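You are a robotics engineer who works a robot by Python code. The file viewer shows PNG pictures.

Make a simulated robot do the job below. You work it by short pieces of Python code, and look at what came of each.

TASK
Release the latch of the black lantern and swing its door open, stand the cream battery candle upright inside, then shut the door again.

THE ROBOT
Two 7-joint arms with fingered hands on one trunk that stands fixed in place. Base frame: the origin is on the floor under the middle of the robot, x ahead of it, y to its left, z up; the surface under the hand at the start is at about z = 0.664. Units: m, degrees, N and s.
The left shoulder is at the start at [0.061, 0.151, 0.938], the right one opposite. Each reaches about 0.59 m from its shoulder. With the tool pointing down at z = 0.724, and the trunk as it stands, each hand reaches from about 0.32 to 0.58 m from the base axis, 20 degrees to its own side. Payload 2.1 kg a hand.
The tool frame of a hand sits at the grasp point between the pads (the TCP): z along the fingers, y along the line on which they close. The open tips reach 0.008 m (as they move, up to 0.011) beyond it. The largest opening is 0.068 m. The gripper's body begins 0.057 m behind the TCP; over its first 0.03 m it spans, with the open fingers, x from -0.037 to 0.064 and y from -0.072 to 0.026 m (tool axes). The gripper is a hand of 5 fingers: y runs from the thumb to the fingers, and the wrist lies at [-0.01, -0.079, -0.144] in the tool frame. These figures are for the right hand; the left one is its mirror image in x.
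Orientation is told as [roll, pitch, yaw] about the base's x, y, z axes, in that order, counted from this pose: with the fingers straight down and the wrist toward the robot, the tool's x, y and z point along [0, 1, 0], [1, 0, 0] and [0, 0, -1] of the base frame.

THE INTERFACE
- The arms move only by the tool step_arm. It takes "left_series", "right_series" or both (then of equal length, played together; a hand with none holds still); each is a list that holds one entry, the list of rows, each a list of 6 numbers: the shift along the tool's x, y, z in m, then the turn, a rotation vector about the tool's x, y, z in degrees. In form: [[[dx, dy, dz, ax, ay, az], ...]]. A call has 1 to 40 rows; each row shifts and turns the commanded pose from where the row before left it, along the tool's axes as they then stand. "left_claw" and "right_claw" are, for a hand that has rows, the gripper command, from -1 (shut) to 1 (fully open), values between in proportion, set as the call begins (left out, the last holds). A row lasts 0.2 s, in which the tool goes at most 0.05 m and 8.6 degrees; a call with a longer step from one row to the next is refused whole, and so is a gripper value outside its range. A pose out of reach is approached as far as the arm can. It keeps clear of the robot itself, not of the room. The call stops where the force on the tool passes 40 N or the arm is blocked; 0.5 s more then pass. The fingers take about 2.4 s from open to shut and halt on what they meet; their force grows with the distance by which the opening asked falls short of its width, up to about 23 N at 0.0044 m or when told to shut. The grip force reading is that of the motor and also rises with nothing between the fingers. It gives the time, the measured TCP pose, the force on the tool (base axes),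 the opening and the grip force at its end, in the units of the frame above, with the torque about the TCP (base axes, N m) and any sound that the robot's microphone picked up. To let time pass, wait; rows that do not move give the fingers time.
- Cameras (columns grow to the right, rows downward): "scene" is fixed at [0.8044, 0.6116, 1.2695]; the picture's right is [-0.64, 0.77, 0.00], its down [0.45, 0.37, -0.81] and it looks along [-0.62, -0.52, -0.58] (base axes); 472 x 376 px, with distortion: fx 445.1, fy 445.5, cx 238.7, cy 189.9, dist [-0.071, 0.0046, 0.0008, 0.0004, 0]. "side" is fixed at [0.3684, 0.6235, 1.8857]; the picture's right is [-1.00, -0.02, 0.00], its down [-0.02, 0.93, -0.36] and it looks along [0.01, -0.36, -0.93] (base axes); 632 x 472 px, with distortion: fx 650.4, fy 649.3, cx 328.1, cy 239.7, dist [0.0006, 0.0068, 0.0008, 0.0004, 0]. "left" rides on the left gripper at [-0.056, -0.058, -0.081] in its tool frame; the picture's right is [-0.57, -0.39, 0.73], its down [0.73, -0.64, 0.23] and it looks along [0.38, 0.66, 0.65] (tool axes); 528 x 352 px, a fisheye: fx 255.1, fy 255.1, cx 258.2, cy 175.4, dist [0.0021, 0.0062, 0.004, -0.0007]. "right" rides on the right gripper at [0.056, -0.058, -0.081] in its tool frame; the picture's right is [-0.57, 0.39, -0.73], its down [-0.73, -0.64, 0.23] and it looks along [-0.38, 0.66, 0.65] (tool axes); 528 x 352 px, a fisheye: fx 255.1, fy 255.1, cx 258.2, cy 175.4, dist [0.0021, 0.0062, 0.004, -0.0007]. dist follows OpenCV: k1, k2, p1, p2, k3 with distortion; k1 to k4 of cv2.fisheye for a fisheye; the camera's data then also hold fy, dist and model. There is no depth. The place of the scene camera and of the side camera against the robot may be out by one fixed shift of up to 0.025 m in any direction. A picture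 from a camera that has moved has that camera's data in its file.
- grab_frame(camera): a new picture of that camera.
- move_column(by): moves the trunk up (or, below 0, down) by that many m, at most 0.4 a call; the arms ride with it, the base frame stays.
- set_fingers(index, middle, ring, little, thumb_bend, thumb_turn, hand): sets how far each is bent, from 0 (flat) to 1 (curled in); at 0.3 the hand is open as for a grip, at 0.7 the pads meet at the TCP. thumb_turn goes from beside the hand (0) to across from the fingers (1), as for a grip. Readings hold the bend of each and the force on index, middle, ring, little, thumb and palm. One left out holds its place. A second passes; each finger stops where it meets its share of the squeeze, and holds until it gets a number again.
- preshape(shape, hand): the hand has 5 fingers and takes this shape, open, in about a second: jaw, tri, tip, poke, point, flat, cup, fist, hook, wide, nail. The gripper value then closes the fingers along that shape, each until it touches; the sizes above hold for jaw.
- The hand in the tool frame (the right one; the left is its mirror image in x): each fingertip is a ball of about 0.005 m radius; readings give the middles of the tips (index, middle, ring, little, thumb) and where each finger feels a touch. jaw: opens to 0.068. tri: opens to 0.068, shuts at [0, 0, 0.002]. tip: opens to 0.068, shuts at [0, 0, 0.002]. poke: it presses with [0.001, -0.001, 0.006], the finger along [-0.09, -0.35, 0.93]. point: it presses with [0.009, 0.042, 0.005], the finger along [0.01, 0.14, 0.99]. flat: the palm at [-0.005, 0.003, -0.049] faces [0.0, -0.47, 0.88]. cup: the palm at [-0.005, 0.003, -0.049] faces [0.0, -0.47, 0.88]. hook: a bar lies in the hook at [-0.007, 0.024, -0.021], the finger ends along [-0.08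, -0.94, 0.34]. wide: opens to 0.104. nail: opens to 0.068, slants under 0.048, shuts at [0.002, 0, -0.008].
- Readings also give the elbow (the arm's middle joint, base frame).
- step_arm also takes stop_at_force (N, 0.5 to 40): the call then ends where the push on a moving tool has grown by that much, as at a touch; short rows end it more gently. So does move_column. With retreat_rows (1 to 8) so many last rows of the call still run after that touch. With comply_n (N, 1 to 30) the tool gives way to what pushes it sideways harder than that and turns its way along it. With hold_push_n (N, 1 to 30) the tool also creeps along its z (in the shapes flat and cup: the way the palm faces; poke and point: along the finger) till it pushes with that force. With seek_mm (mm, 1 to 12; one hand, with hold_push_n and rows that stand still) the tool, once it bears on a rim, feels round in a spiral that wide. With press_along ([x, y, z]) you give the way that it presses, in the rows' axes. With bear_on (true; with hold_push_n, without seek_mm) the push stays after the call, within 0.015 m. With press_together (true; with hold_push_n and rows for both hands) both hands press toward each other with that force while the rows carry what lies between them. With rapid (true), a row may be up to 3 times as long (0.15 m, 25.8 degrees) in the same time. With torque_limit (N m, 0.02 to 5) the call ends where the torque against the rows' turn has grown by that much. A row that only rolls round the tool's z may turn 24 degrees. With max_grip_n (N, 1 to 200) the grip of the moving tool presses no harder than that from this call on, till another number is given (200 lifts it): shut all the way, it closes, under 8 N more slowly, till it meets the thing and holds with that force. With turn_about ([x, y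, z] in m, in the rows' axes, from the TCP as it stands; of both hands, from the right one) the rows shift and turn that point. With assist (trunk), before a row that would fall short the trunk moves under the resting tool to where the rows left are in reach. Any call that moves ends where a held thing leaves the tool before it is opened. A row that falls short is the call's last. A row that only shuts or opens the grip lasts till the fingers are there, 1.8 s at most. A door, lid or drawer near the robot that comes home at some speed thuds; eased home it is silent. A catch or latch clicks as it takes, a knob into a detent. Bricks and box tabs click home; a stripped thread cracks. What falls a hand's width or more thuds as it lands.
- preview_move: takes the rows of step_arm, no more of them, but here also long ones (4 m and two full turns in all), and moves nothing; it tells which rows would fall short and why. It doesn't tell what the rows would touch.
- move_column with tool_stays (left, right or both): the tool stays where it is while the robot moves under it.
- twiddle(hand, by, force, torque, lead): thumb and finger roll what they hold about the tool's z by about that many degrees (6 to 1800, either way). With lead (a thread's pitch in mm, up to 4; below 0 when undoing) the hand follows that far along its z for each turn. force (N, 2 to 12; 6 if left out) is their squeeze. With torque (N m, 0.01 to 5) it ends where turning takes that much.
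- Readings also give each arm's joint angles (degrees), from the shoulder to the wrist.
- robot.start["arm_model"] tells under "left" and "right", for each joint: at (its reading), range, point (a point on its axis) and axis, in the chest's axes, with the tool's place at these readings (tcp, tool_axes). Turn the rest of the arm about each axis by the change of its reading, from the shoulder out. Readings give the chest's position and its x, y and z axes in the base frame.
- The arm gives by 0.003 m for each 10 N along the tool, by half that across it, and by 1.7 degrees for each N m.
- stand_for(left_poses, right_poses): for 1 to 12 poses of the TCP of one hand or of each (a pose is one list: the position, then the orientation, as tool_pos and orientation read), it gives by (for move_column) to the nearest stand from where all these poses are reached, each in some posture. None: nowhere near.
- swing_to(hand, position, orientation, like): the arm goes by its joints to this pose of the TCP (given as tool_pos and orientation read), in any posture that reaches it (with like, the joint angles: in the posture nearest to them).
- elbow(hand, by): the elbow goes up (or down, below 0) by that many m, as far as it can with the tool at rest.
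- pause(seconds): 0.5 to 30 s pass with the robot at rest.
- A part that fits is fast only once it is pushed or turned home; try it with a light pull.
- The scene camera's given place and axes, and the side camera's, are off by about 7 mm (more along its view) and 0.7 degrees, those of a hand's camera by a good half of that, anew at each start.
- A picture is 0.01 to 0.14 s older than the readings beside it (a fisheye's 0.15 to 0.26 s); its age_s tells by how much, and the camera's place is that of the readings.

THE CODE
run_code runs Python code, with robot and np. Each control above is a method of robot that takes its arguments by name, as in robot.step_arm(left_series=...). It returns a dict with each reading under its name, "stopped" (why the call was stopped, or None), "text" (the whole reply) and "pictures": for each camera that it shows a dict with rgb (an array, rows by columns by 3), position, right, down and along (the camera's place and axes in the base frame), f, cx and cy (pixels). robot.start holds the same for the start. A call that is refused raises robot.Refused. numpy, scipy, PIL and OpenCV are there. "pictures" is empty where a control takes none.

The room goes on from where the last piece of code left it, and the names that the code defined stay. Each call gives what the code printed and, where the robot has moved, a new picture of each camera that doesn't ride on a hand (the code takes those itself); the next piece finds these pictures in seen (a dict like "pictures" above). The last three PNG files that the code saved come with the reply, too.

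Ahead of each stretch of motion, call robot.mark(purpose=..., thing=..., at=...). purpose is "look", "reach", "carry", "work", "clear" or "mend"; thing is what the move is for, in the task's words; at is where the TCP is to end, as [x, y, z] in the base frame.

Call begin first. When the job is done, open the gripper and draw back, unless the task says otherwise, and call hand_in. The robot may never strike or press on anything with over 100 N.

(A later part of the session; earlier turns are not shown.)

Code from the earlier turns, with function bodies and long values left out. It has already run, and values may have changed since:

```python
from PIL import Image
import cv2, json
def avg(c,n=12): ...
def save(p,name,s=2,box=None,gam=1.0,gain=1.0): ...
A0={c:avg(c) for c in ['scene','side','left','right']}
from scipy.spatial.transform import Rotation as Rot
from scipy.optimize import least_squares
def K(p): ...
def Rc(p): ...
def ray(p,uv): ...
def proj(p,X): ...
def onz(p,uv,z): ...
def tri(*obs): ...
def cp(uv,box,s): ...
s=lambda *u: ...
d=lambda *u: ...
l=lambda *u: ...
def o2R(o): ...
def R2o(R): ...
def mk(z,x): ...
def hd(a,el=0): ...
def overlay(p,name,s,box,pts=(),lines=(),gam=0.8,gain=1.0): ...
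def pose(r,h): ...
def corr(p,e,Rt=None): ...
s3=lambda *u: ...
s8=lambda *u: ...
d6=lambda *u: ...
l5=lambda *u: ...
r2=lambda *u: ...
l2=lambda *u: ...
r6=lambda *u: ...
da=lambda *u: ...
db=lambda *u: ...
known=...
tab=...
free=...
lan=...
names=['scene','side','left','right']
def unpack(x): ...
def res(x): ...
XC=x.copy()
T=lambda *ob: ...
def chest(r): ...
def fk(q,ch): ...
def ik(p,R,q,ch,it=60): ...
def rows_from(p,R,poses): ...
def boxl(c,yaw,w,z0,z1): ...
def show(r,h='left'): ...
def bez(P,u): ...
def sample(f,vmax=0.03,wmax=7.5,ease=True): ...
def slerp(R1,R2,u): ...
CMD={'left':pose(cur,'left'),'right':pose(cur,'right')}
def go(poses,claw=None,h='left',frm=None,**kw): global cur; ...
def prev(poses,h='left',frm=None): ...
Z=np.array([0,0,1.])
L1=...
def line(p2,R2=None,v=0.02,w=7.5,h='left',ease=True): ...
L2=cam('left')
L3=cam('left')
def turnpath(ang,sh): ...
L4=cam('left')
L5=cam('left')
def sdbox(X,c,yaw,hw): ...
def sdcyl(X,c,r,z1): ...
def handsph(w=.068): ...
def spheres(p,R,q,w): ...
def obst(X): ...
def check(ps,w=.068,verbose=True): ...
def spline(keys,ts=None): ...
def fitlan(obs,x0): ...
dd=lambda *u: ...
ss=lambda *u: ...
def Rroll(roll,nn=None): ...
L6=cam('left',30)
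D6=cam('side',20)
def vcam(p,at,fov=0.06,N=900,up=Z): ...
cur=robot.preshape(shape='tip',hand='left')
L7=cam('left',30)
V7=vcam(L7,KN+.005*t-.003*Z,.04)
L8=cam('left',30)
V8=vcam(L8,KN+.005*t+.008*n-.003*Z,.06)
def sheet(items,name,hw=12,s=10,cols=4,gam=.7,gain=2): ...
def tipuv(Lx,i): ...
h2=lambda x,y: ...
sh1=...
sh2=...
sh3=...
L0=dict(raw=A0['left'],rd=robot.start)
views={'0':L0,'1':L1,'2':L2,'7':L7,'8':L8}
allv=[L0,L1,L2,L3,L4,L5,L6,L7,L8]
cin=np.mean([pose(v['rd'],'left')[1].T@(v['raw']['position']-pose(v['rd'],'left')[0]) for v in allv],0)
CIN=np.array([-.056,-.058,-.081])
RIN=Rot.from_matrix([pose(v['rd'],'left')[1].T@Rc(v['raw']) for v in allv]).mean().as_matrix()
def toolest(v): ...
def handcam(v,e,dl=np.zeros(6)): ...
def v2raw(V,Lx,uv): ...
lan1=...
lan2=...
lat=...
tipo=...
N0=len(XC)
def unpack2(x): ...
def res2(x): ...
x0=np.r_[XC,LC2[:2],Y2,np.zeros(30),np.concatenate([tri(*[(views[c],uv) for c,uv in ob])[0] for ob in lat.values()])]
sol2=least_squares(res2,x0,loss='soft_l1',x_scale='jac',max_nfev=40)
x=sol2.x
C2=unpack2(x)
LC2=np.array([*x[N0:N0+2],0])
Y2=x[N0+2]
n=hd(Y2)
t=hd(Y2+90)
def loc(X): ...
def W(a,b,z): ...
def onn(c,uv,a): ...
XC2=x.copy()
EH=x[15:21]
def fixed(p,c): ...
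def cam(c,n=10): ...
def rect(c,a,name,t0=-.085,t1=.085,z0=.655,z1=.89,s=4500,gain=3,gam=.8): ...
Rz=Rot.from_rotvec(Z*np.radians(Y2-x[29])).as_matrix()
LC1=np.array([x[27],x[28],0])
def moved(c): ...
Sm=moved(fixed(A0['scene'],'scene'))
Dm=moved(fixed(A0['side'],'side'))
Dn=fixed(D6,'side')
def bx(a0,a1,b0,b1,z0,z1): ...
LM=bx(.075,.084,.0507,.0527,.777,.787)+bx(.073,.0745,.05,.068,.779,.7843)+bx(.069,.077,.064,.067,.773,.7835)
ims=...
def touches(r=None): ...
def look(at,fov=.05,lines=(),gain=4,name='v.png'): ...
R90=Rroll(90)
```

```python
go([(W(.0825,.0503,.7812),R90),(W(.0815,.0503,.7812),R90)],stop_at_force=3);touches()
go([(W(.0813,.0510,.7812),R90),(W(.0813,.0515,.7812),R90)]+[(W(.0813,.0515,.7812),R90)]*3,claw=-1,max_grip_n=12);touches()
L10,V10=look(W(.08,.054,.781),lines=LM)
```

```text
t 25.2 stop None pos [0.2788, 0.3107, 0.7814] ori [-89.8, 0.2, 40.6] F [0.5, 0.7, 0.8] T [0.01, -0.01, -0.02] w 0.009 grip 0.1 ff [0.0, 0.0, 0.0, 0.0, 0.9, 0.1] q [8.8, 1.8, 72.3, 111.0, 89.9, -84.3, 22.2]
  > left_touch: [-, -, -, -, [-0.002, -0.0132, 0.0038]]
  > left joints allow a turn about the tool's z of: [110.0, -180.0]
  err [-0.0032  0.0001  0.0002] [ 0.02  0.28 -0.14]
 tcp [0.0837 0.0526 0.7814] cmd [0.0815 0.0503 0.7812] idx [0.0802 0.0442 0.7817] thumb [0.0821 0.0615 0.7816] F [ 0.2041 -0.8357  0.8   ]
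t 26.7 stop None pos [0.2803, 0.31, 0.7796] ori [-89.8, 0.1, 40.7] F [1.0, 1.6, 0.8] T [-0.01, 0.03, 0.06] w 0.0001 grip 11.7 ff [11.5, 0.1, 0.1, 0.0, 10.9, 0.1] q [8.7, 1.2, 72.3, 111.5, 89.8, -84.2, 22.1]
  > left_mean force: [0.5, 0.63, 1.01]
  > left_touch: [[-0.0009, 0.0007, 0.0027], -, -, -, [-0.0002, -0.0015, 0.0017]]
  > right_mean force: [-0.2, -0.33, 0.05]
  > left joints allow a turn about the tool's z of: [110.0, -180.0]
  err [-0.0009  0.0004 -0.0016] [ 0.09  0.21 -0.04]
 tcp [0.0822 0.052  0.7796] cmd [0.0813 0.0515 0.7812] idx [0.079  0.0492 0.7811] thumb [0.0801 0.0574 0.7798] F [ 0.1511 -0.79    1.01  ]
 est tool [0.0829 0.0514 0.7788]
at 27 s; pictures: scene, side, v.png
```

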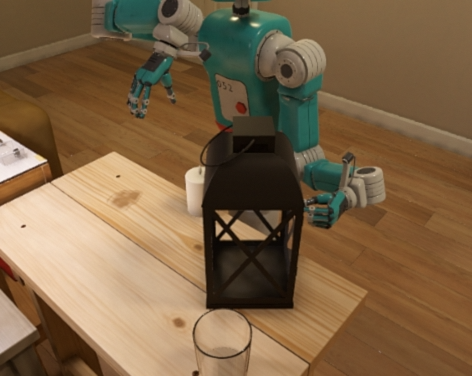

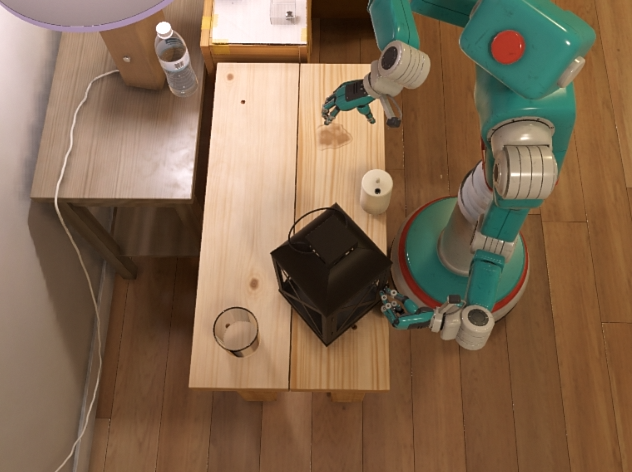

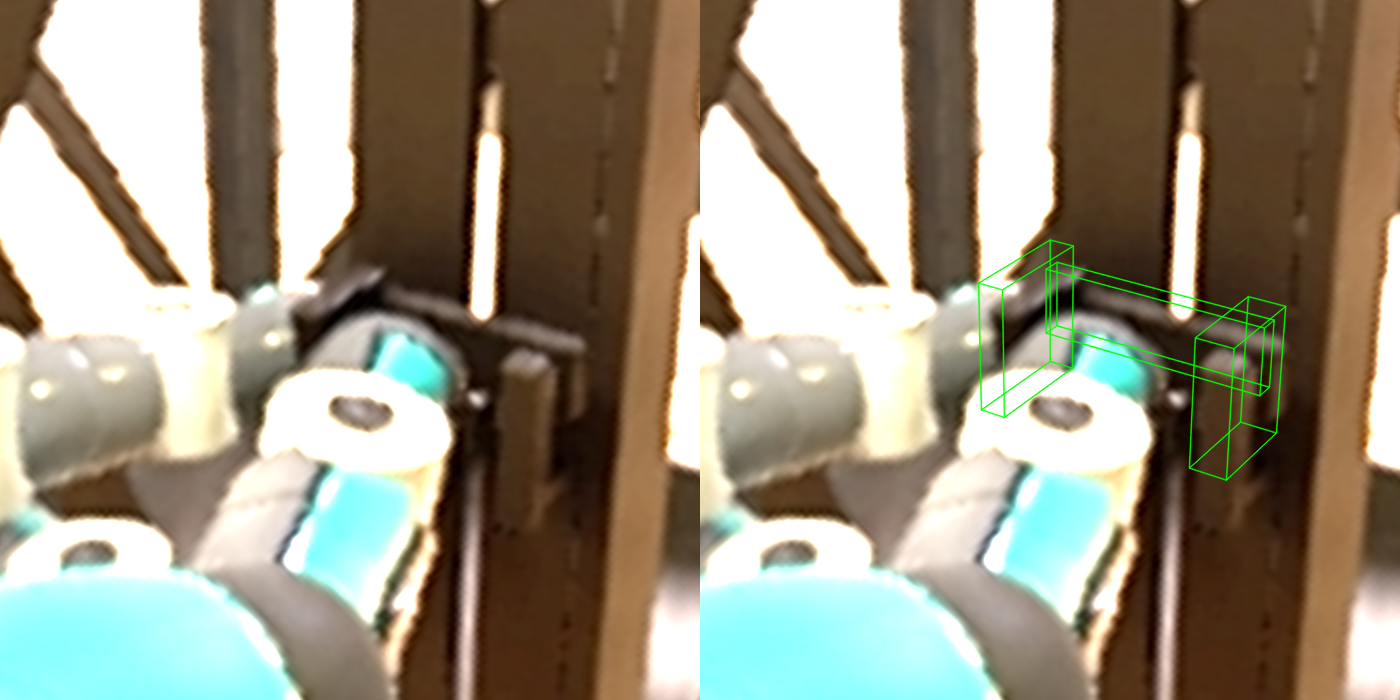

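```python
PV=W(.0813,.0515,.7812)
robot.mark(purpose='work',thing='latch of the black lantern',at=[float(v) for v in PV])
ps=line(PV,Rroll(142),w=6)
if prev(ps):
    go(ps,stop_at_force=4.5);touches()
L11,V11=look(W(.08,.054,.783),lines=LM)
```

```text
10 every row is in reach
t 29.2 stop None pos [0.2804, 0.3104, 0.78] ori [-89.7, 52.0, 41.3] F [0.1, -0.2, 0.5] T [0.03, 0.04, 0.01] w 0.0001 grip 12.2 ff [13.0, 0.0, 0.0, 0.0, 12.7, 0.0] q [1.4, 17.0, 64.3, 117.7, 79.1, -97.0, 84.3]
  > left_touch: [[0.0004, -0.0015, 0.0015], -, -, -, [0.0023, -0.0033, 0.0011]]
  > left joints allow a turn about the tool's z of: [160.0, -120.0]
  err [-0.0008  0.0008 -0.0012] [0.14 0.12 0.33]
 tcp [0.0824 0.0516 0.78  ] cmd [0.0813 0.0515 0.7812] idx [0.0803 0.0508 0.7809] thumb [0.0812 0.0576 0.7814] F [-0.2168  0.0547  0.5   ]
 est tool [0.0829 0.0511 0.7803]
at 29 s; pictures: scene, side, v.png
```

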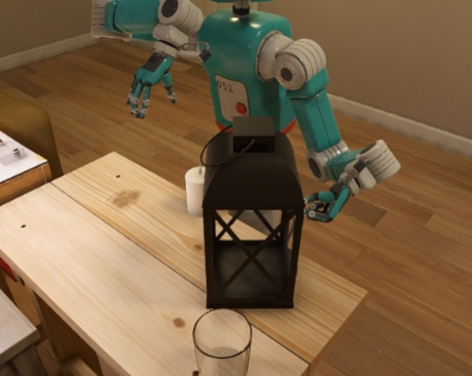

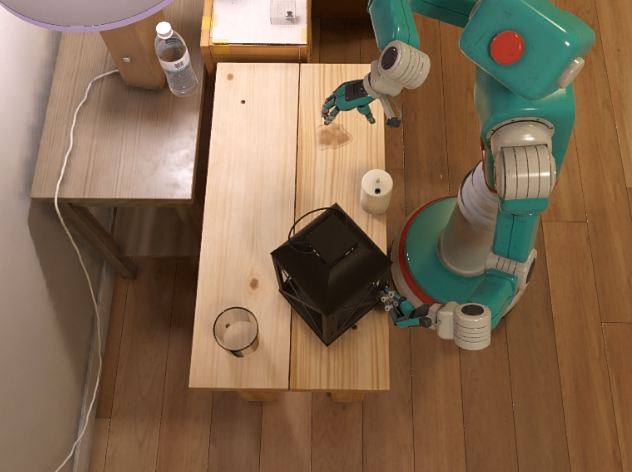

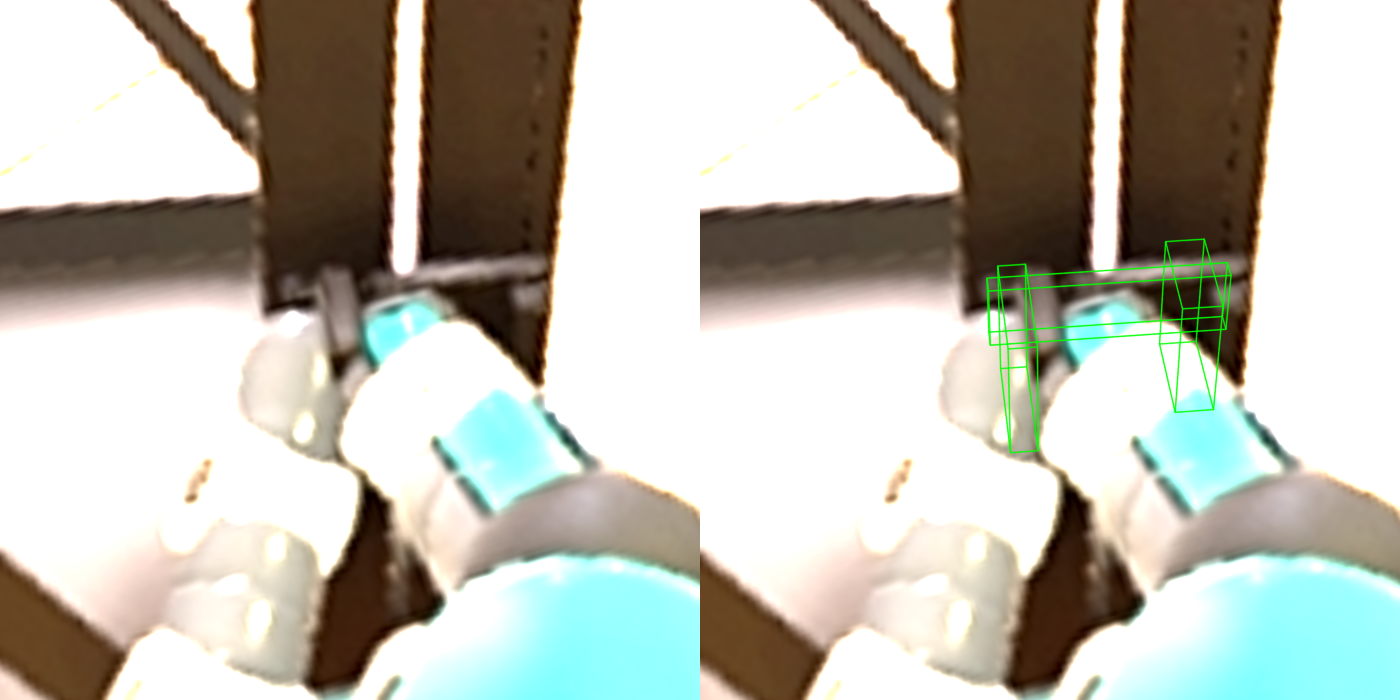

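```python
print(cur['left_fingertips'],cur['left_bend'])
PV=W(.0813,.0535,.7820)
robot.mark(purpose='work',thing='latch of the black lantern',at=[float(v) for v in PV])
go([(PV,Rroll(142))]*3,claw=-.62);touches();print(cur['left_fingertips'])
L12,V12=look(W(.08,.054,.783),lines=LM,name='v1.png',gain=3)
go([(PV,Rroll(142))]*5,claw=-1);touches();print(cur['left_fingertips'])
L13,V13=look(W(.08,.054,.783),lines=LM,gain=3)
```

```text
[[-0.0012, -0.0002, 0.0021], [0.0056, -0.0014, -0.0381], [0.0159, -0.0044, -0.043], [0.0238, -0.003, -0.0467], [0.0038, -0.0048, 0.0012]] [0.71, 1.0, 1.0, 1.0, 0.7, 1.0]
t 30.4 stop None pos [0.2797, 0.3089, 0.7808] ori [-89.8, 51.9, 41.4] F [-0.2, -0.3, 0.3] T [-0.02, -0.01, 0.0] w 0.0167 grip 0.1 ff [0.1, 0.1, 0.0, 0.0, 0.0, 0.0] q [1.2, 16.6, 64.6, 118.1, 79.3, -97.0, 84.3]
  > left_mean force: [0.4, 0.59, 0.04]
  > right_mean force: [0.07, -0.09, 0.11]
  > left joints allow a turn about the tool's z of: [170.0, -130.0]
  err [-0.      0.0006 -0.0012] [0.16 0.01 0.51]
 tcp [0.0817 0.0531 0.7808] cmd [0.0813 0.0535 0.782 ] idx [0.0805 0.0458 0.7705] thumb [0.0795 0.0609 0.7898] F [ 0.186  -0.6881  0.04  ]
[[0.0006, 0.0126, 0.0013], [0.0061, -0.002, -0.0334], [0.016, -0.0042, -0.0399], [0.0249, -0.0056, -0.0432], [0.0006, -0.0119, 0.0021]]
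 est tool [0.083  0.0531 0.7807]
t 32.0 stop None pos [0.2798, 0.3089, 0.7809] ori [-89.8, 51.9, 41.4] F [-0.6, 0.4, 0.7] T [0.02, 0.01, 0.03] w 0.0029 grip 6.8 ff [5.1, 0.1, 0.0, 0.0, 5.6, 0.1] q [1.2, 16.7, 64.5, 118.1, 79.3, -97.0, 84.3]
  > left_mean force: [0.0, -0.26, 0.22]
  > left_touch: [[-0.0004, -0.0004, 0.0021], -, -, -, [-0.0015, -0.003, 0.0019]]
  > right_mean force: [-0.01, -0.05, 0.18]
  > left joints allow a turn about the tool's z of: [170.0, -130.0]
  err [ 0.0001  0.0006 -0.0011] [0.16 0.01 0.51]
 tcp [0.0817 0.0531 0.7809] cmd [0.0813 0.0535 0.782 ] idx [0.0799 0.0501 0.7805] thumb [0.081  0.0559 0.7859] F [-0.197   0.1697  0.22  ]
[[-0.0021, 0.0021, 0.0018], [0.0055, -0.0025, -0.0358], [0.0158, -0.0044, -0.041], [0.0241, -0.0064, -0.0436], [-0.0008, -0.0057, 0.0006]]
 est tool [0.083  0.0531 0.7808]
at 32 s; pictures: scene, side, v1.png, v.png
```

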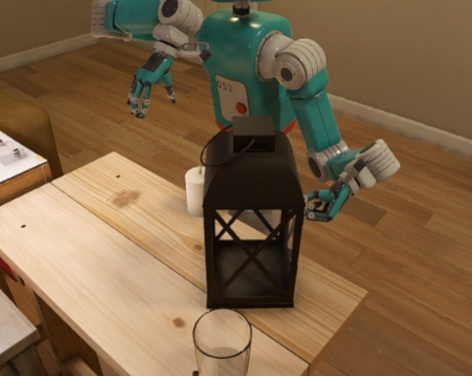

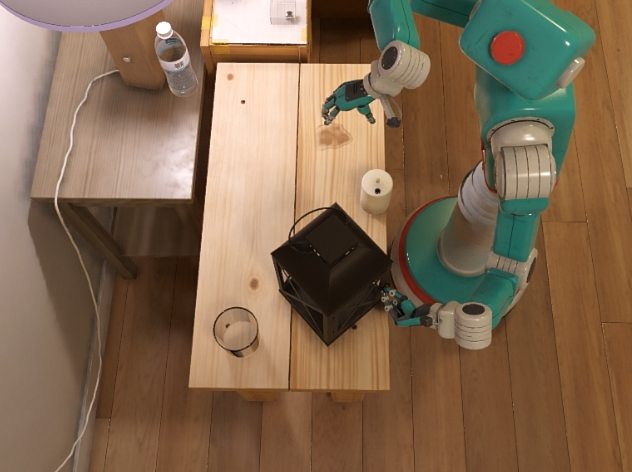

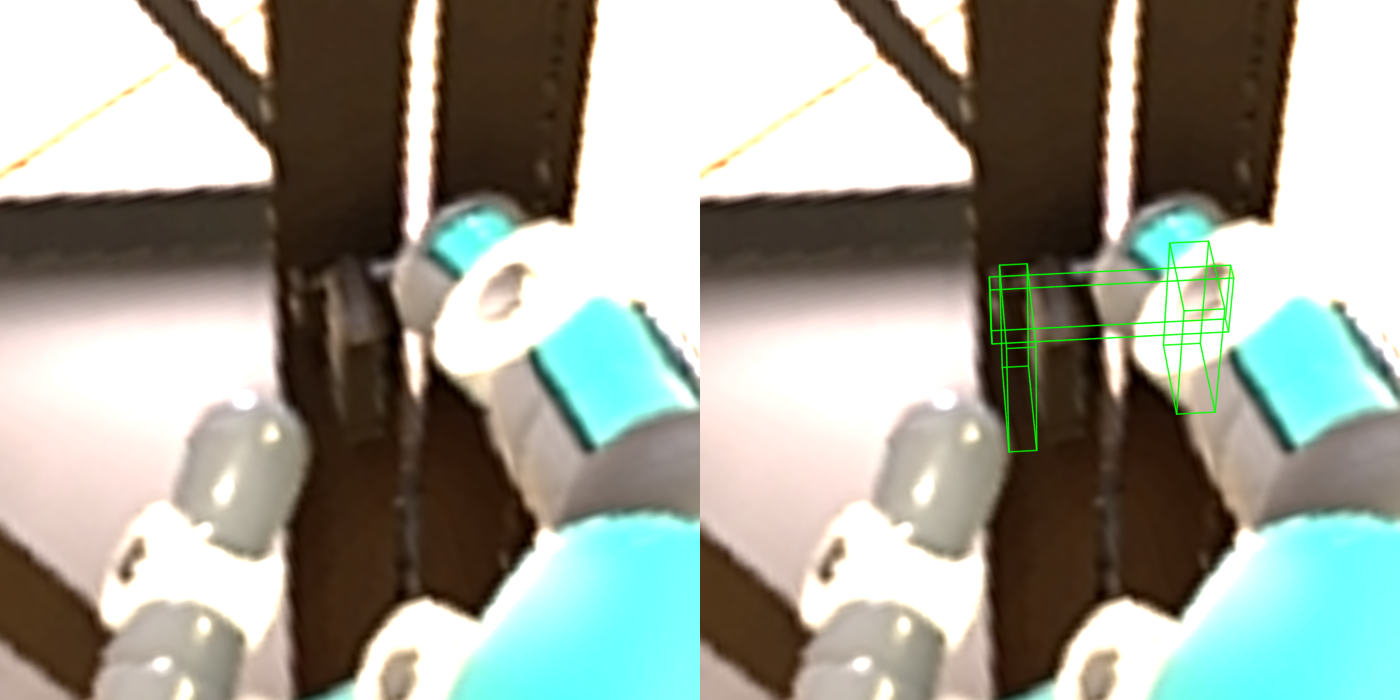

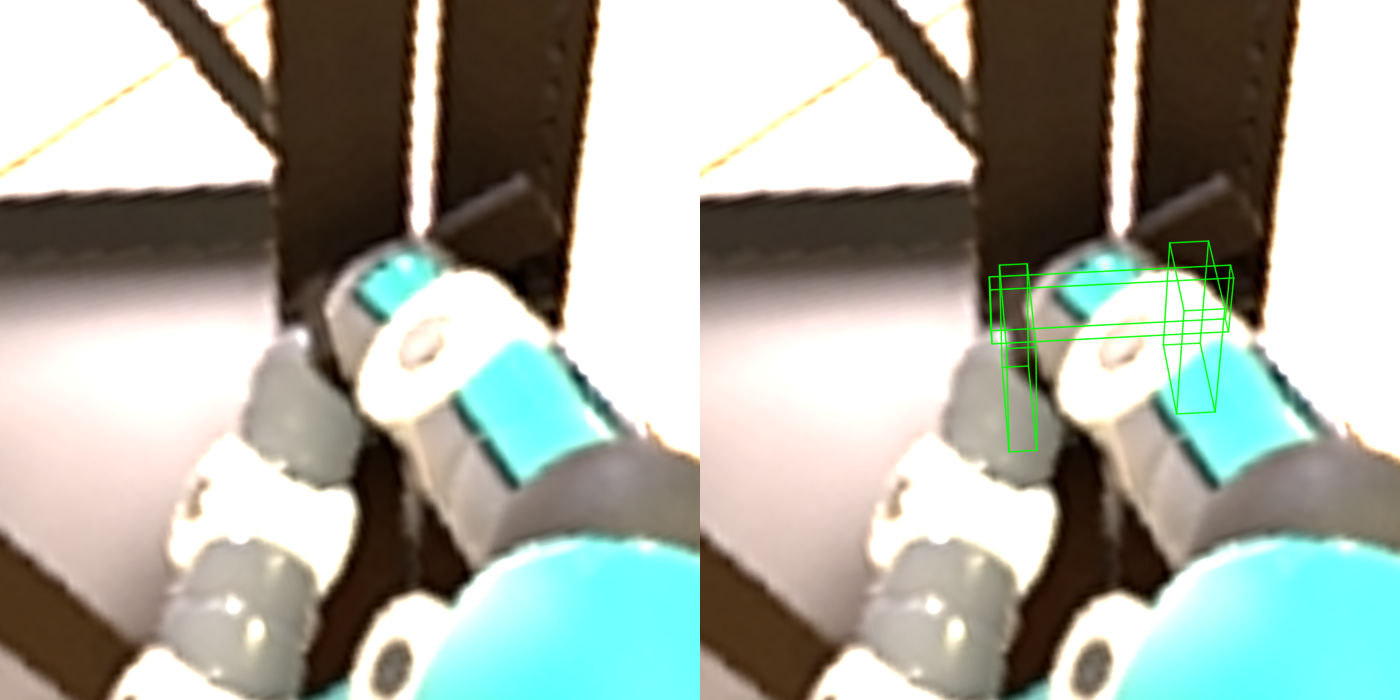

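```python
H=W(.071,-.058,0)
def Rz_(a): return Rot.from_rotvec(Z*np.radians(a)).as_matrix()
def doorpose(th,yaw=None,p0=None,R0_=None):
    p0=PV if p0 is None else p0;R0_=Rroll(142) if R0_ is None else R0_
    return H+Rz_(-th)@(p0-H),Rz_(-(th if yaw is None else yaw))@R0_
prev([doorpose(a) for a in range(4,101,4)])
for k in (.5,.3,.2): prev([doorpose(a,a*k) for a in range(4,101,4)])
robot.mark(purpose='work',thing='door of the black lantern',at=[float(v) for v in doorpose(40)[0]])
go([doorpose(a) for a in (.5,1.2,2,3,4.5,6,8)],stop_at_force=2.8);touches()
L14,V14=look(doorpose(4)[0],fov=.07,lines=LM,gain=3)
```

```text
25 left hand would fall short: row 11, 12, 13, 14, 15, 16, 17, 18, 19, 20, 21, 22, 23, 24, 25 (row 11: joint 6 at its end (1 is at the shoulder); short by 0.004 m and 2.0 degrees; no clear posture reaches the last pose from here; with assist the robot looks for a place from which the rows are in reach)
25 left hand would fall short: row 15, 16, 17, 18, 19, 20, 21, 22, 23, 24, 25 (row 15: the arm is stretched; short by 0.005 m and 1.0 degrees; no clear posture reaches the last pose from here; with assist the robot looks for a place from which the rows are in reach)
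25 left hand would fall short: row 18, 19, 20, 21, 22, 23, 24, 25 (row 18: the arm is stretched; short by 0.008 m and 1.0 degrees; no clear posture reaches the last pose from here; with assist the robot looks for a place from which the rows are in reach)
25 left hand would fall short: row 19, 20, 21, 22, 23, 24, 25 (row 19: the arm is stretched; short by 0.003 m and 0.0 degrees; no clear posture reaches the last pose from here; with assist the robot looks for a place from which the rows are in reach)
t 34.0 stop None pos [0.2701, 0.3217, 0.782] ori [-89.8, 52.0, 32.9] F [-1.6, 0.1, -0.9] T [-0.01, 0.03, 0.03] w 0.0024 grip 8.4 ff [6.3, 0.1, 0.0, 0.1, 6.3, 0.0] q [-1.3, 25.1, 63.8, 107.6, 87.9, -98.8, 77.6]
  > left_touch: [[-0.0014, 0.0, 0.0018], -, -, -, [-0.0009, -0.003, 0.0013]]
  > left joints allow a turn about the tool's z of: [140.0, -100.0]
  err [-0.0015  0.      0.    ] [0.1  0.07 0.01]
 tcp [0.0977 0.0521 0.782 ] cmd [0.0967 0.051  0.782 ] idx [0.0954 0.0488 0.7821] thumb [0.0976 0.055  0.7853] F [ 1.1199  1.1471 -0.9   ]
 est tool [0.0984 0.0517 0.7814]
at 34 s; pictures: scene, side, v.png
```

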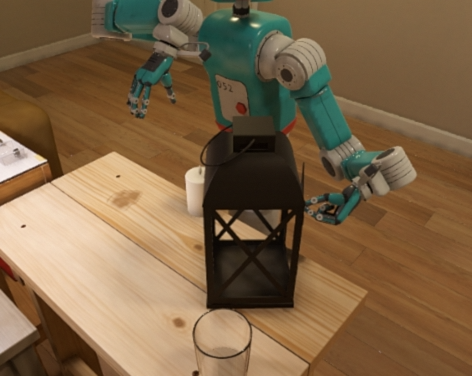

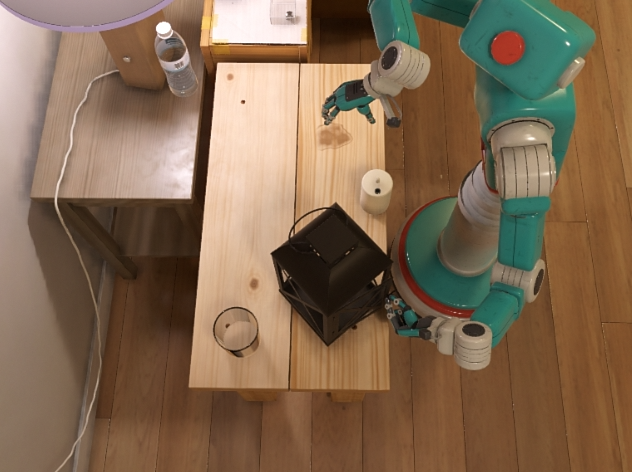

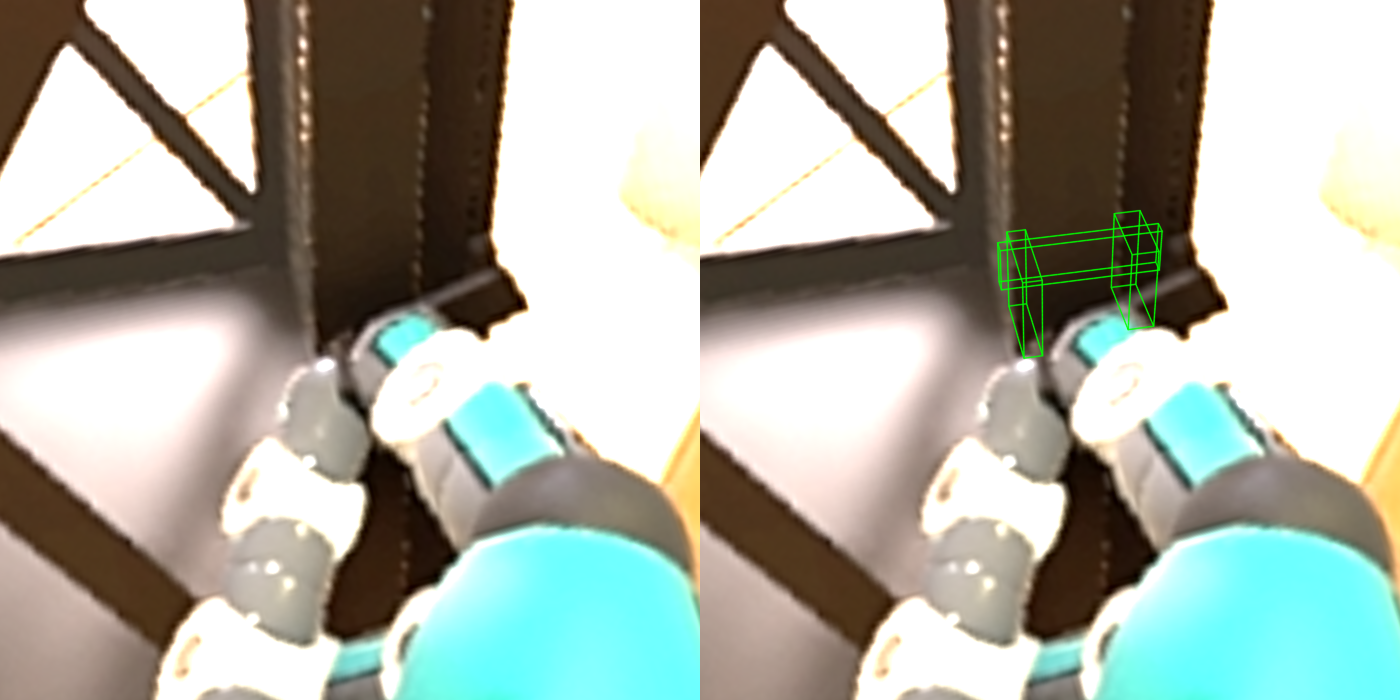

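```python
ps=sample(lambda u:doorpose(8+42*u,8+21*u),.008,4)
if prev(ps):
    go(ps);touches()
L15,V15=look(CMD['left'][0],fov=.07,gain=3)
def doorlines(th):
    Hh=W(.071,-.0595,0);f=lambda b,z:Hh+Rz_(-th)@(W(.069,b,z)-Hh)
    c=[f(-.058,.691),f(.0565,.691),f(.0565,.868),f(-.058,.868)];return [(c[i],c[i-1]) for i in range(4)]
def views2(th,name='o.png',extra=[]):
    Sx=cam('scene',6);Dx=cam('side',6);ls=boxl(LC2,Y2,.0712,.664,.8763)+doorlines(th)+extra
    a=overlay(Sx,name,3,(170,110,400,376),lines=ls,gam=.7,gain=1.4);b=overlay(Dx,name,3,(230,150,460,416),lines=ls,gam=.7,gain=1.4)
    Image.fromarray(np.hstack([a,b])).save(name);return Sx,Dx
_=views2(50)
```

```text
12 every row is in reach
t 36.8 stop None pos [0.2609, 0.4021, 0.782] ori [-89.9, 51.9, 12.1] F [-1.1, -0.1, 1.9] T [0.02, 0.0, 0.01] w 0.0015 grip 12.0 ff [9.3, 0.1, 0.1, 0.1, 13.2, 0.1] q [7.3, 62.4, 38.5, 45.1, 107.6, -107.7, 37.7]
  > left_touch: [[-0.0003, 0.0011, 0.0018], -, -, -, [-0.0006, -0.0025, 0.0028]]
  > left joints allow a turn about the tool's z of: [50.0, -20.0]
  err [-0.0016  0.0007  0.    ] [ 0.08 -0.09  0.29]
 tcp [0.1646 0.0066 0.782 ] cmd [0.163  0.0058 0.782 ] idx [0.1625 0.0047 0.7798] thumb [0.1636 0.0077 0.7864] F [0.642  0.8988 1.9   ]
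 est tool [0.1652 0.0056 0.7812]
at 37 s; pictures: scene, side, v.png, o.png
```

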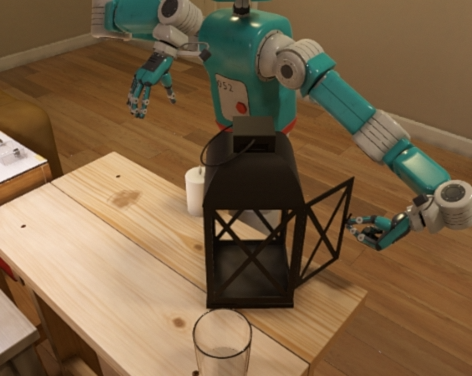

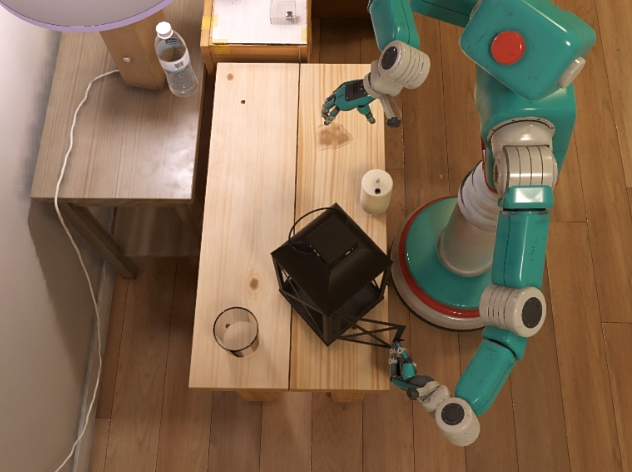

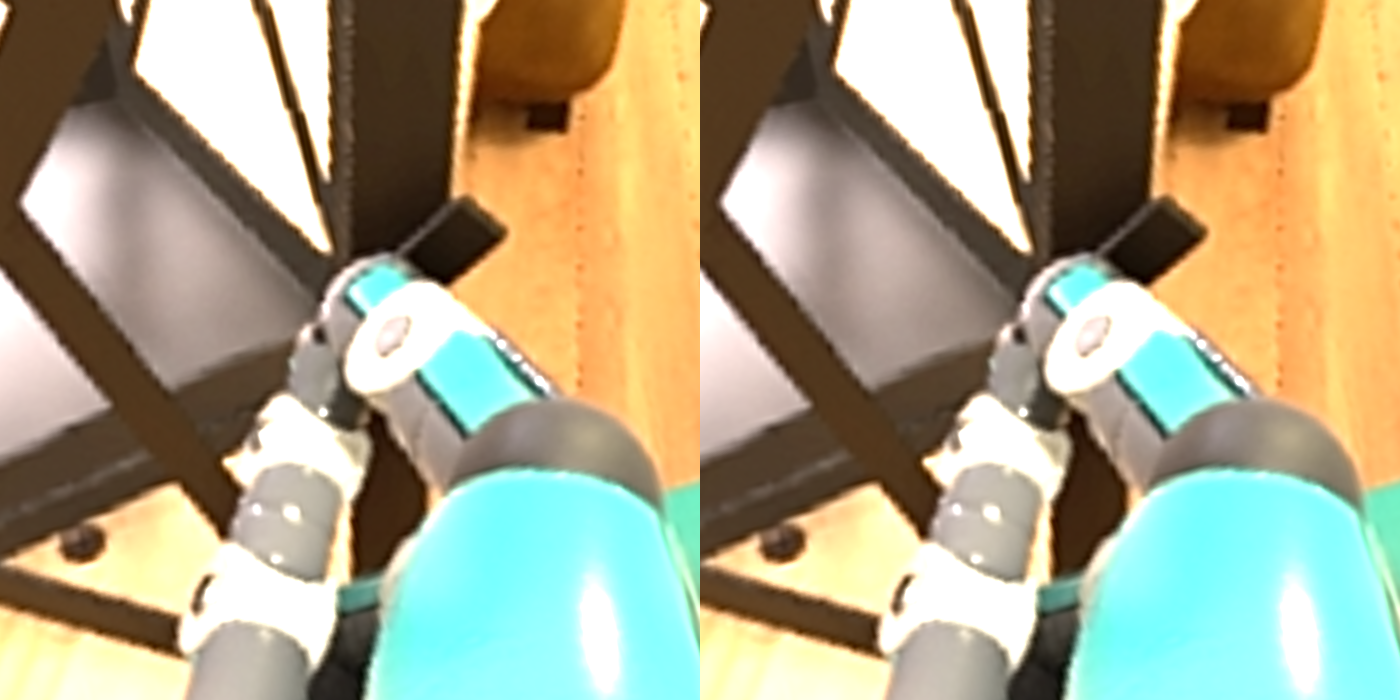

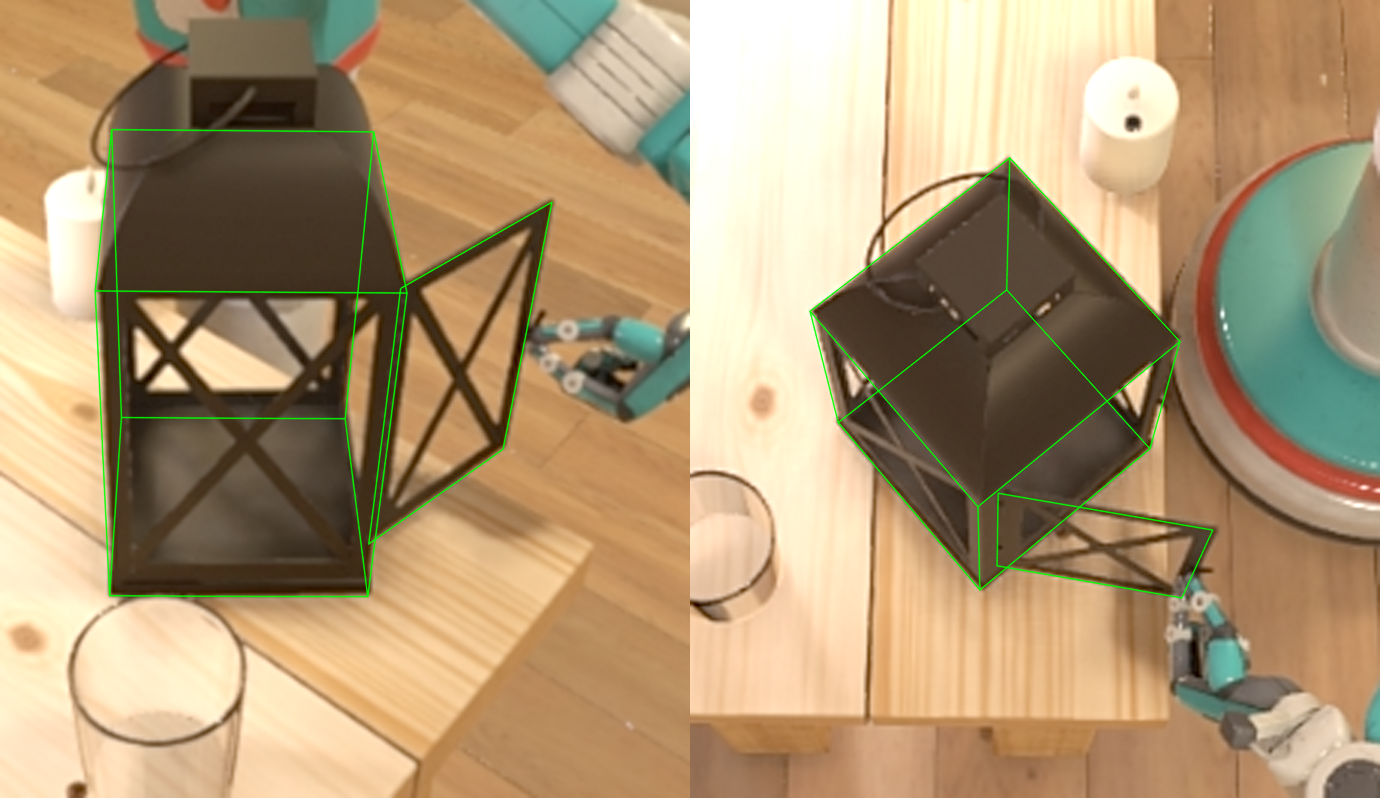

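```python
Hh=W(.071,-.0595,0)
def Dp(th,r,off,z): return Hh+r*hd(Y2+90-th)+off*hd(Y2-th)+Z*z
def side(h,el=0): return mk(hd(h,el),[0,0,-1])
TH=50
_ob=obst
def obst(X):
    o=_ob(X)
    o['door']=np.minimum(sdbox(X,Dp(TH,.058,-.003,.7795),Y2-TH,[.002,.058,.089]),np.minimum(sdbox(X,Dp(TH,.1115,.006,.782),Y2-TH,[.007,.005,.005]),sdbox(X,Dp(TH,.119,.003,.789),Y2-TH,[.001,.007,.008])))
    parts=[sdbox(X,W(a*.064,b*.064,.77),Y2,[.0055,.0055,.11]) for a in(1,-1) for b in(1,-1)]+[sdbox(X,W(0,b*.068,.77),Y2,[.069,.002,.11]) for b in(1,-1)]+[sdbox(X,W(-.068,0,.77),Y2,[.002,.069,.11]),sdbox(X,W(.068,0,.677),Y2,[.002,.069,.013]),sdbox(X,W(0,0,.668),Y2,[.072,.072,.005]),sdbox(X,W(0,0,.88),Y2,[.071,.071,.011]),sdbox(X,W(.074,.0655,.777),Y2,[.005,.002,.007]),
      sdbox(X,LC2+Z*.9,Y2,[.06,.06,.025]),sdbox(X,LC2+Z*.91,Y2,[.045,.045,.027]),sdbox(X,LC2+Z*.94,Y2,[.028,.028,.024])]
    o['lantern']=np.minimum.reduce(parts);return o
THB=np.array([0,-.039,.001])
def thumbat(X,h): R=side(h);return X-R@THB,R
p,R=CMD['left']
keys=[(p,R),(p-.02*R[:,2]+Z*.002,slerp(R,side(345),.06)),(Dp(50,.143,.034,.805),slerp(R,side(345),.6)),thumbat(Dp(50,.132,-.015,.818),343),thumbat(Dp(50,.104,-.015,.818),345)]
psA=sample(spline(keys,[0,.2,.55,.8,1]),.012,7)
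check(psA[:2],w=.015);check(psA[2:]);
psB=sample(lambda u:thumbat(Dp(50+57*u,.104+.002*u,-.015+.005*min(1,u*4),.818),345-12*u),.012,5)
prev(psA+psB)
TH=107;check(psB[-1:]);TH=50
```

```text
[0.2621 0.4073 0.7821] [  11.   65.   32.   39.  110. -107.   34.] 0.0 {'door': (-0.0, 0)}
[0.2597 0.4187 0.7833] [  13.   68.   28.   33.  111. -106.   30.] 0.0 {'door': (0.006, 4)}
min [ 0.0986  0.0749  0.2201  0.2185 -0.0005]
[0.254  0.4261 0.7868] [  -0.   63.   46.   45.  109. -102.   34.] 0.0 {'door': (0.024, 4)}
[0.249  0.4294 0.7903] [-10.  58.  57.  57. 110. -95.  37.] 0.0 {'door': (0.028, 4)}
[0.2448 0.4312 0.7936] [-16.  52.  64.  66. 109. -90.  40.] 0.0 {'door': (0.031, 4)}
[0.2413 0.432  0.797 ] [-18.  46.  68.  75. 107. -84.  42.] 0.0 {'door': (0.033, 4)}
[0.2386 0.4321 0.8002] [-19.  41.  72.  83. 104. -79.  43.] 0.0 {'door': (0.034, 4)}
[0.2369 0.4315 0.8033] [-19.  36.  74.  90. 102. -74.  43.] 0.0 {'door': (0.033, 4)}
[0.2362 0.4302 0.8064] [-18.  30.  75.  96.  99. -69.  43.] 0.0 {'door': (0.032, 4)}
[0.2368 0.4282 0.8094] [-16.  25.  75. 102.  96. -64.  43.] 0.0 {'door': (0.03, 4)}
[0.2386 0.4256 0.8123] [-14.  20.  75. 107.  93. -58.  42.] 0.0 {'door': (0.027, 4)}
[0.2421 0.4225 0.8151] [-11.  15.  74. 111.  89. -53.  40.] 0.0 {'door': (0.021, 4)}
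[0.2496 0.4184 0.8179] [ -8.  11.  72. 115.  85. -47.  39.] 0.0 {'door': (0.012, 4)}
[0.2609 0.4156 0.8188] [ -6.  10.  70. 116.  80. -44.  41.] 0.0 {'door': (0.005, 4)}
[0.2714 0.4145 0.8184] [ -5.  10.  67. 117.  76. -43.  44.] 0.0 {'door': (0.004, 4)}
[0.2761 0.4141 0.818 ] [ -4.  11.  66. 116.  75. -43.  45.] 0.0 {'door': (0.003, 5)}
min [0.0753 0.0705 0.1973 0.2186 0.0025]
27 every row is in reach
[0.337  0.5025 0.818 ] [ 15.  42.  58.  62.  98. -54.  14.] 0.0 {'door': (-0.002, 4)}
min [ 0.0995  0.1229  0.2002  0.2035 -0.0016]
at 37 s; pictures: scene, side
```

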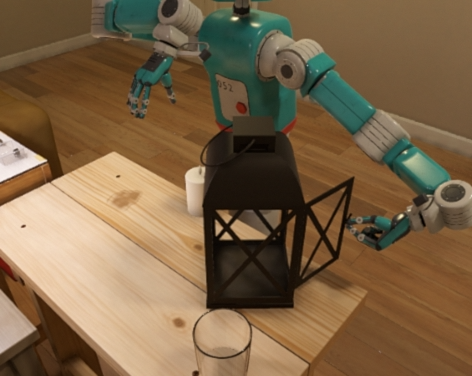

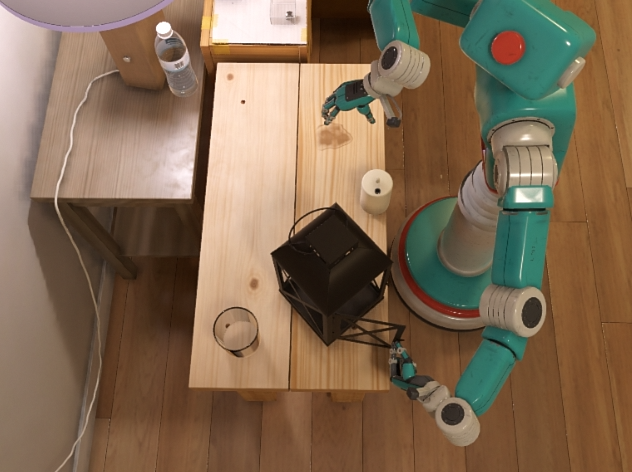

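```python
robot.mark(purpose='reach',thing='door of the black lantern',at=[float(v) for v in psA[-1][0]])
go([CMD['left']]*3+psA[:2],claw=-.6);touches()
L16,V16=look(Dp(50,.112,0,.785),fov=.07,gain=3,lines=doorlines(50),name='v1.png')
_=views2(50)
```

```text
t 39.4 stop None pos [0.2576, 0.4193, 0.7828] ori [-87.7, 50.1, 16.1] F [0.5, -0.4, -0.8] T [-0.05, 0.0, -0.04] w 0.016 grip 0.1 ff [0.0, 0.0, 0.0, 0.0, 0.0, 0.0] q [10.3, 65.3, 36.8, 37.8, 106.5, -107.5, 33.0]
  > left joints allow a turn about the tool's z of: [40.0, -20.0]
  err [-0.0021  0.0006 -0.0005] [0.21 0.27 0.01]
 tcp [ 0.1798 -0.0022  0.7828] cmd [ 0.178  -0.0033  0.7833] idx [ 0.1748 -0.0088  0.7742] thumb [0.182  0.0042 0.7929] F [-0.6294 -0.1178 -0.8   ]
 est tool [ 0.18   -0.0032  0.7828]
at 39 s; pictures: scene, side, v1.png, o.png
```

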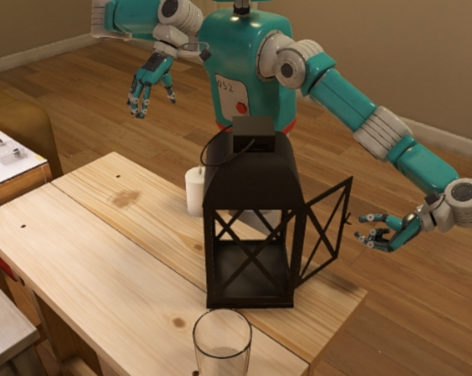

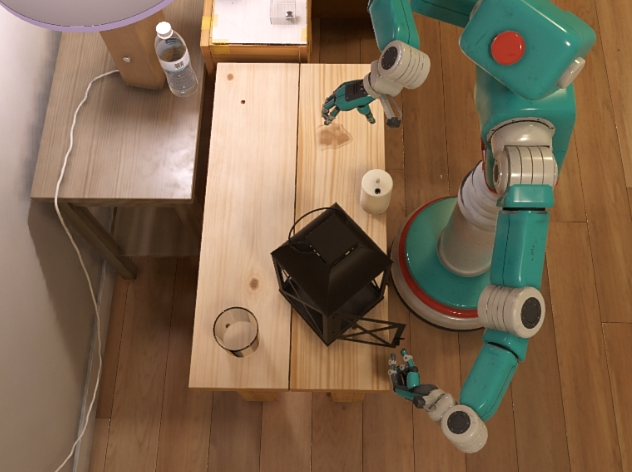

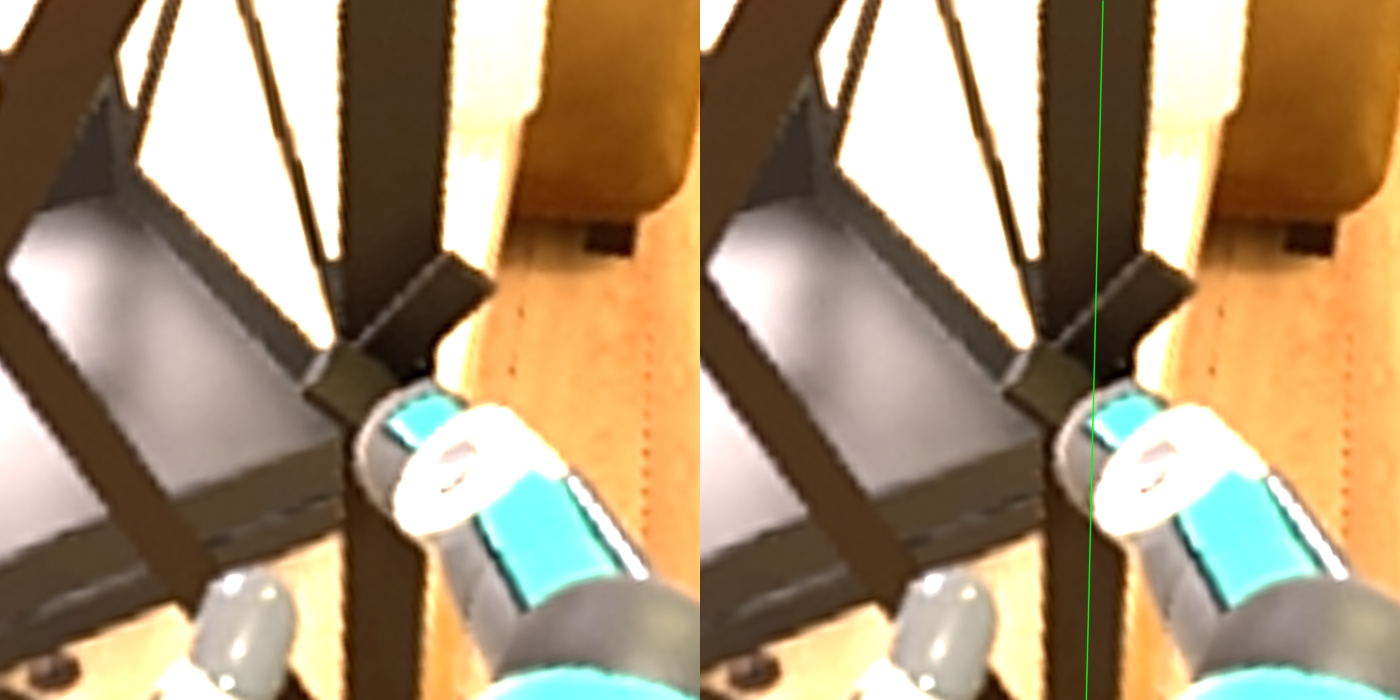

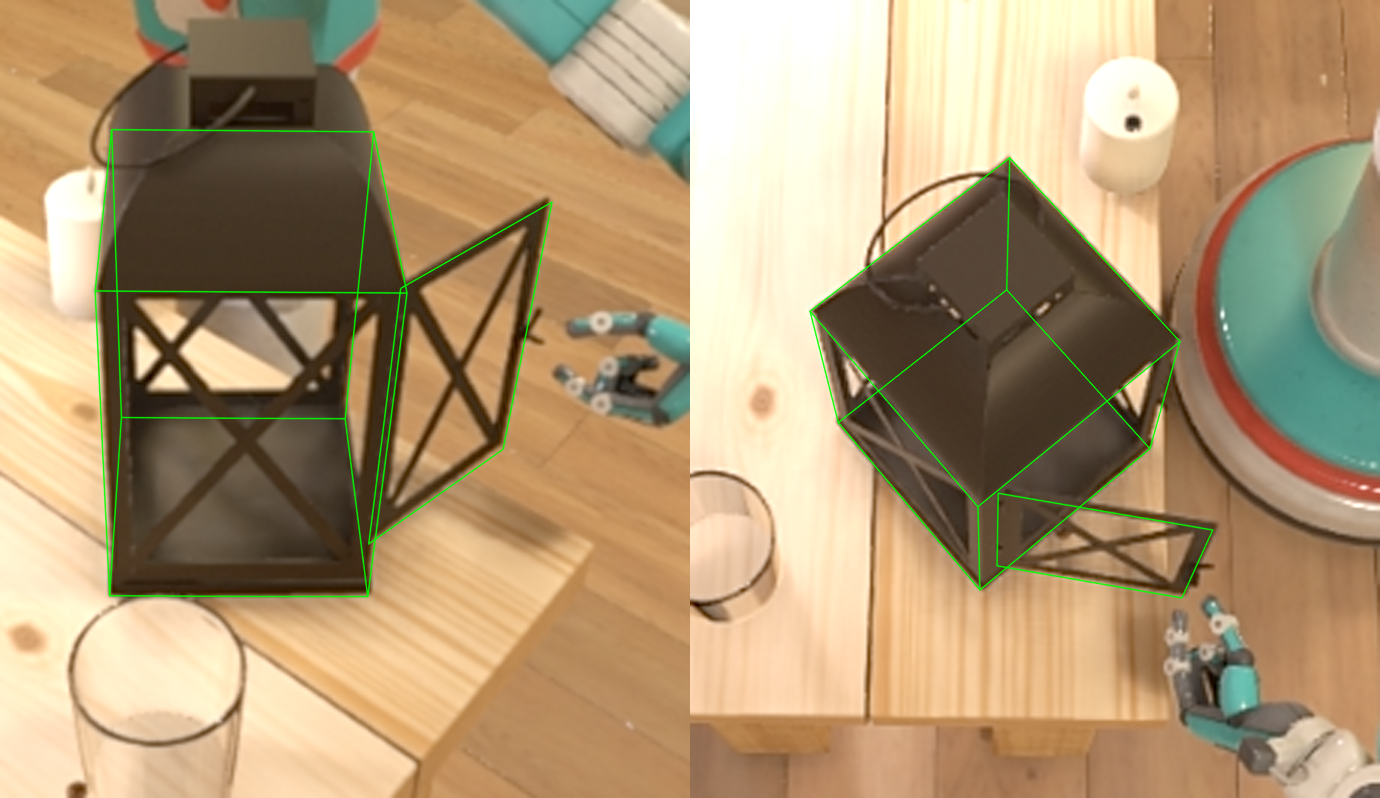

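```python
TH=48.5;p,R=CMD['left']
keys=[(p,R),(Dp(48,.145,.034,.805),slerp(R,side(345),.6)),thumbat(Dp(48,.134,-.016,.818),343),thumbat(Dp(48,.104,-.016,.818),345)]
psA=sample(spline(keys,[0,.42,.75,1]),.012,7.5)
psB=sample(lambda u:thumbat(Dp(48+40*u,.104+.002*u,-.016+.006*min(1,u*4),.818),345-8*u),.009,5)
check(psA,verbose=False)
if prev(psA+psB):
    go(psA,claw=1);touches()
    robot.mark(purpose='work',thing='door of the black lantern',at=[float(v) for v in thumbat(Dp(104,.106,-.01,.818),334)[0]])
    go(psB);touches()
L17,V17=look(Dp(88,.112,0,.81),fov=.1,gain=3,lines=doorlines(88),name='v1.png')
_=views2(88)
```

```text
min [0.0708 0.0681 0.1968 0.2145 0.0033]
25 every row is in reach
t 43.1 stop None pos [0.2744, 0.4097, 0.8159] ori [-89.9, -0.3, 74.9] F [-0.1, 0.9, 0.2] T [-0.01, -0.02, -0.02] w 0.0624 grip 0.1 ff [0.0, 0.0, 0.0, 0.0, 0.0, 0.0] q [-1.3, 7.9, 68.9, 118.4, 73.6, -47.2, 43.1]
  > left joints allow a turn about the tool's z of: [180.0, -150.0]
  err [-0.0016  0.0002 -0.0021] [ 0.32  0.02 -0.1 ]
 tcp [ 0.1616 -0.0086  0.8159] cmd [ 0.1604 -0.0097  0.818 ] idx [ 0.1811 -0.0413  0.8157] thumb [0.1381 0.0237 0.8154] F [ 0.7472 -0.5115  0.2   ]
t 45.7 stop None pos [0.3067, 0.4818, 0.8176] ori [-90.0, 0.1, 67.1] F [0.5, -0.1, -0.7] T [0.0, -0.01, -0.03] w 0.0624 grip 0.0 ff [0.0, 0.0, 0.1, 0.1, 0.0, 0.0] q [7.3, 30.7, 67.3, 83.7, 89.2, -53.2, 26.0]
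  > left joints allow a turn about the tool's z of: [60.0, -100.0]
  err [-0.0004  0.0002 -0.0004] [-0.09  0.04  0.1 ]
 tcp [ 0.1951 -0.0801  0.8176] cmd [ 0.1947 -0.0803  0.818 ] idx [ 0.21   -0.1152  0.8171] thumb [ 0.1762 -0.045   0.8174] F [-0.4021 -0.3136 -0.7   ]
 est tool [ 0.1961 -0.0807  0.8165]
at 46 s; pictures: scene, side, v1.png, o.png
```

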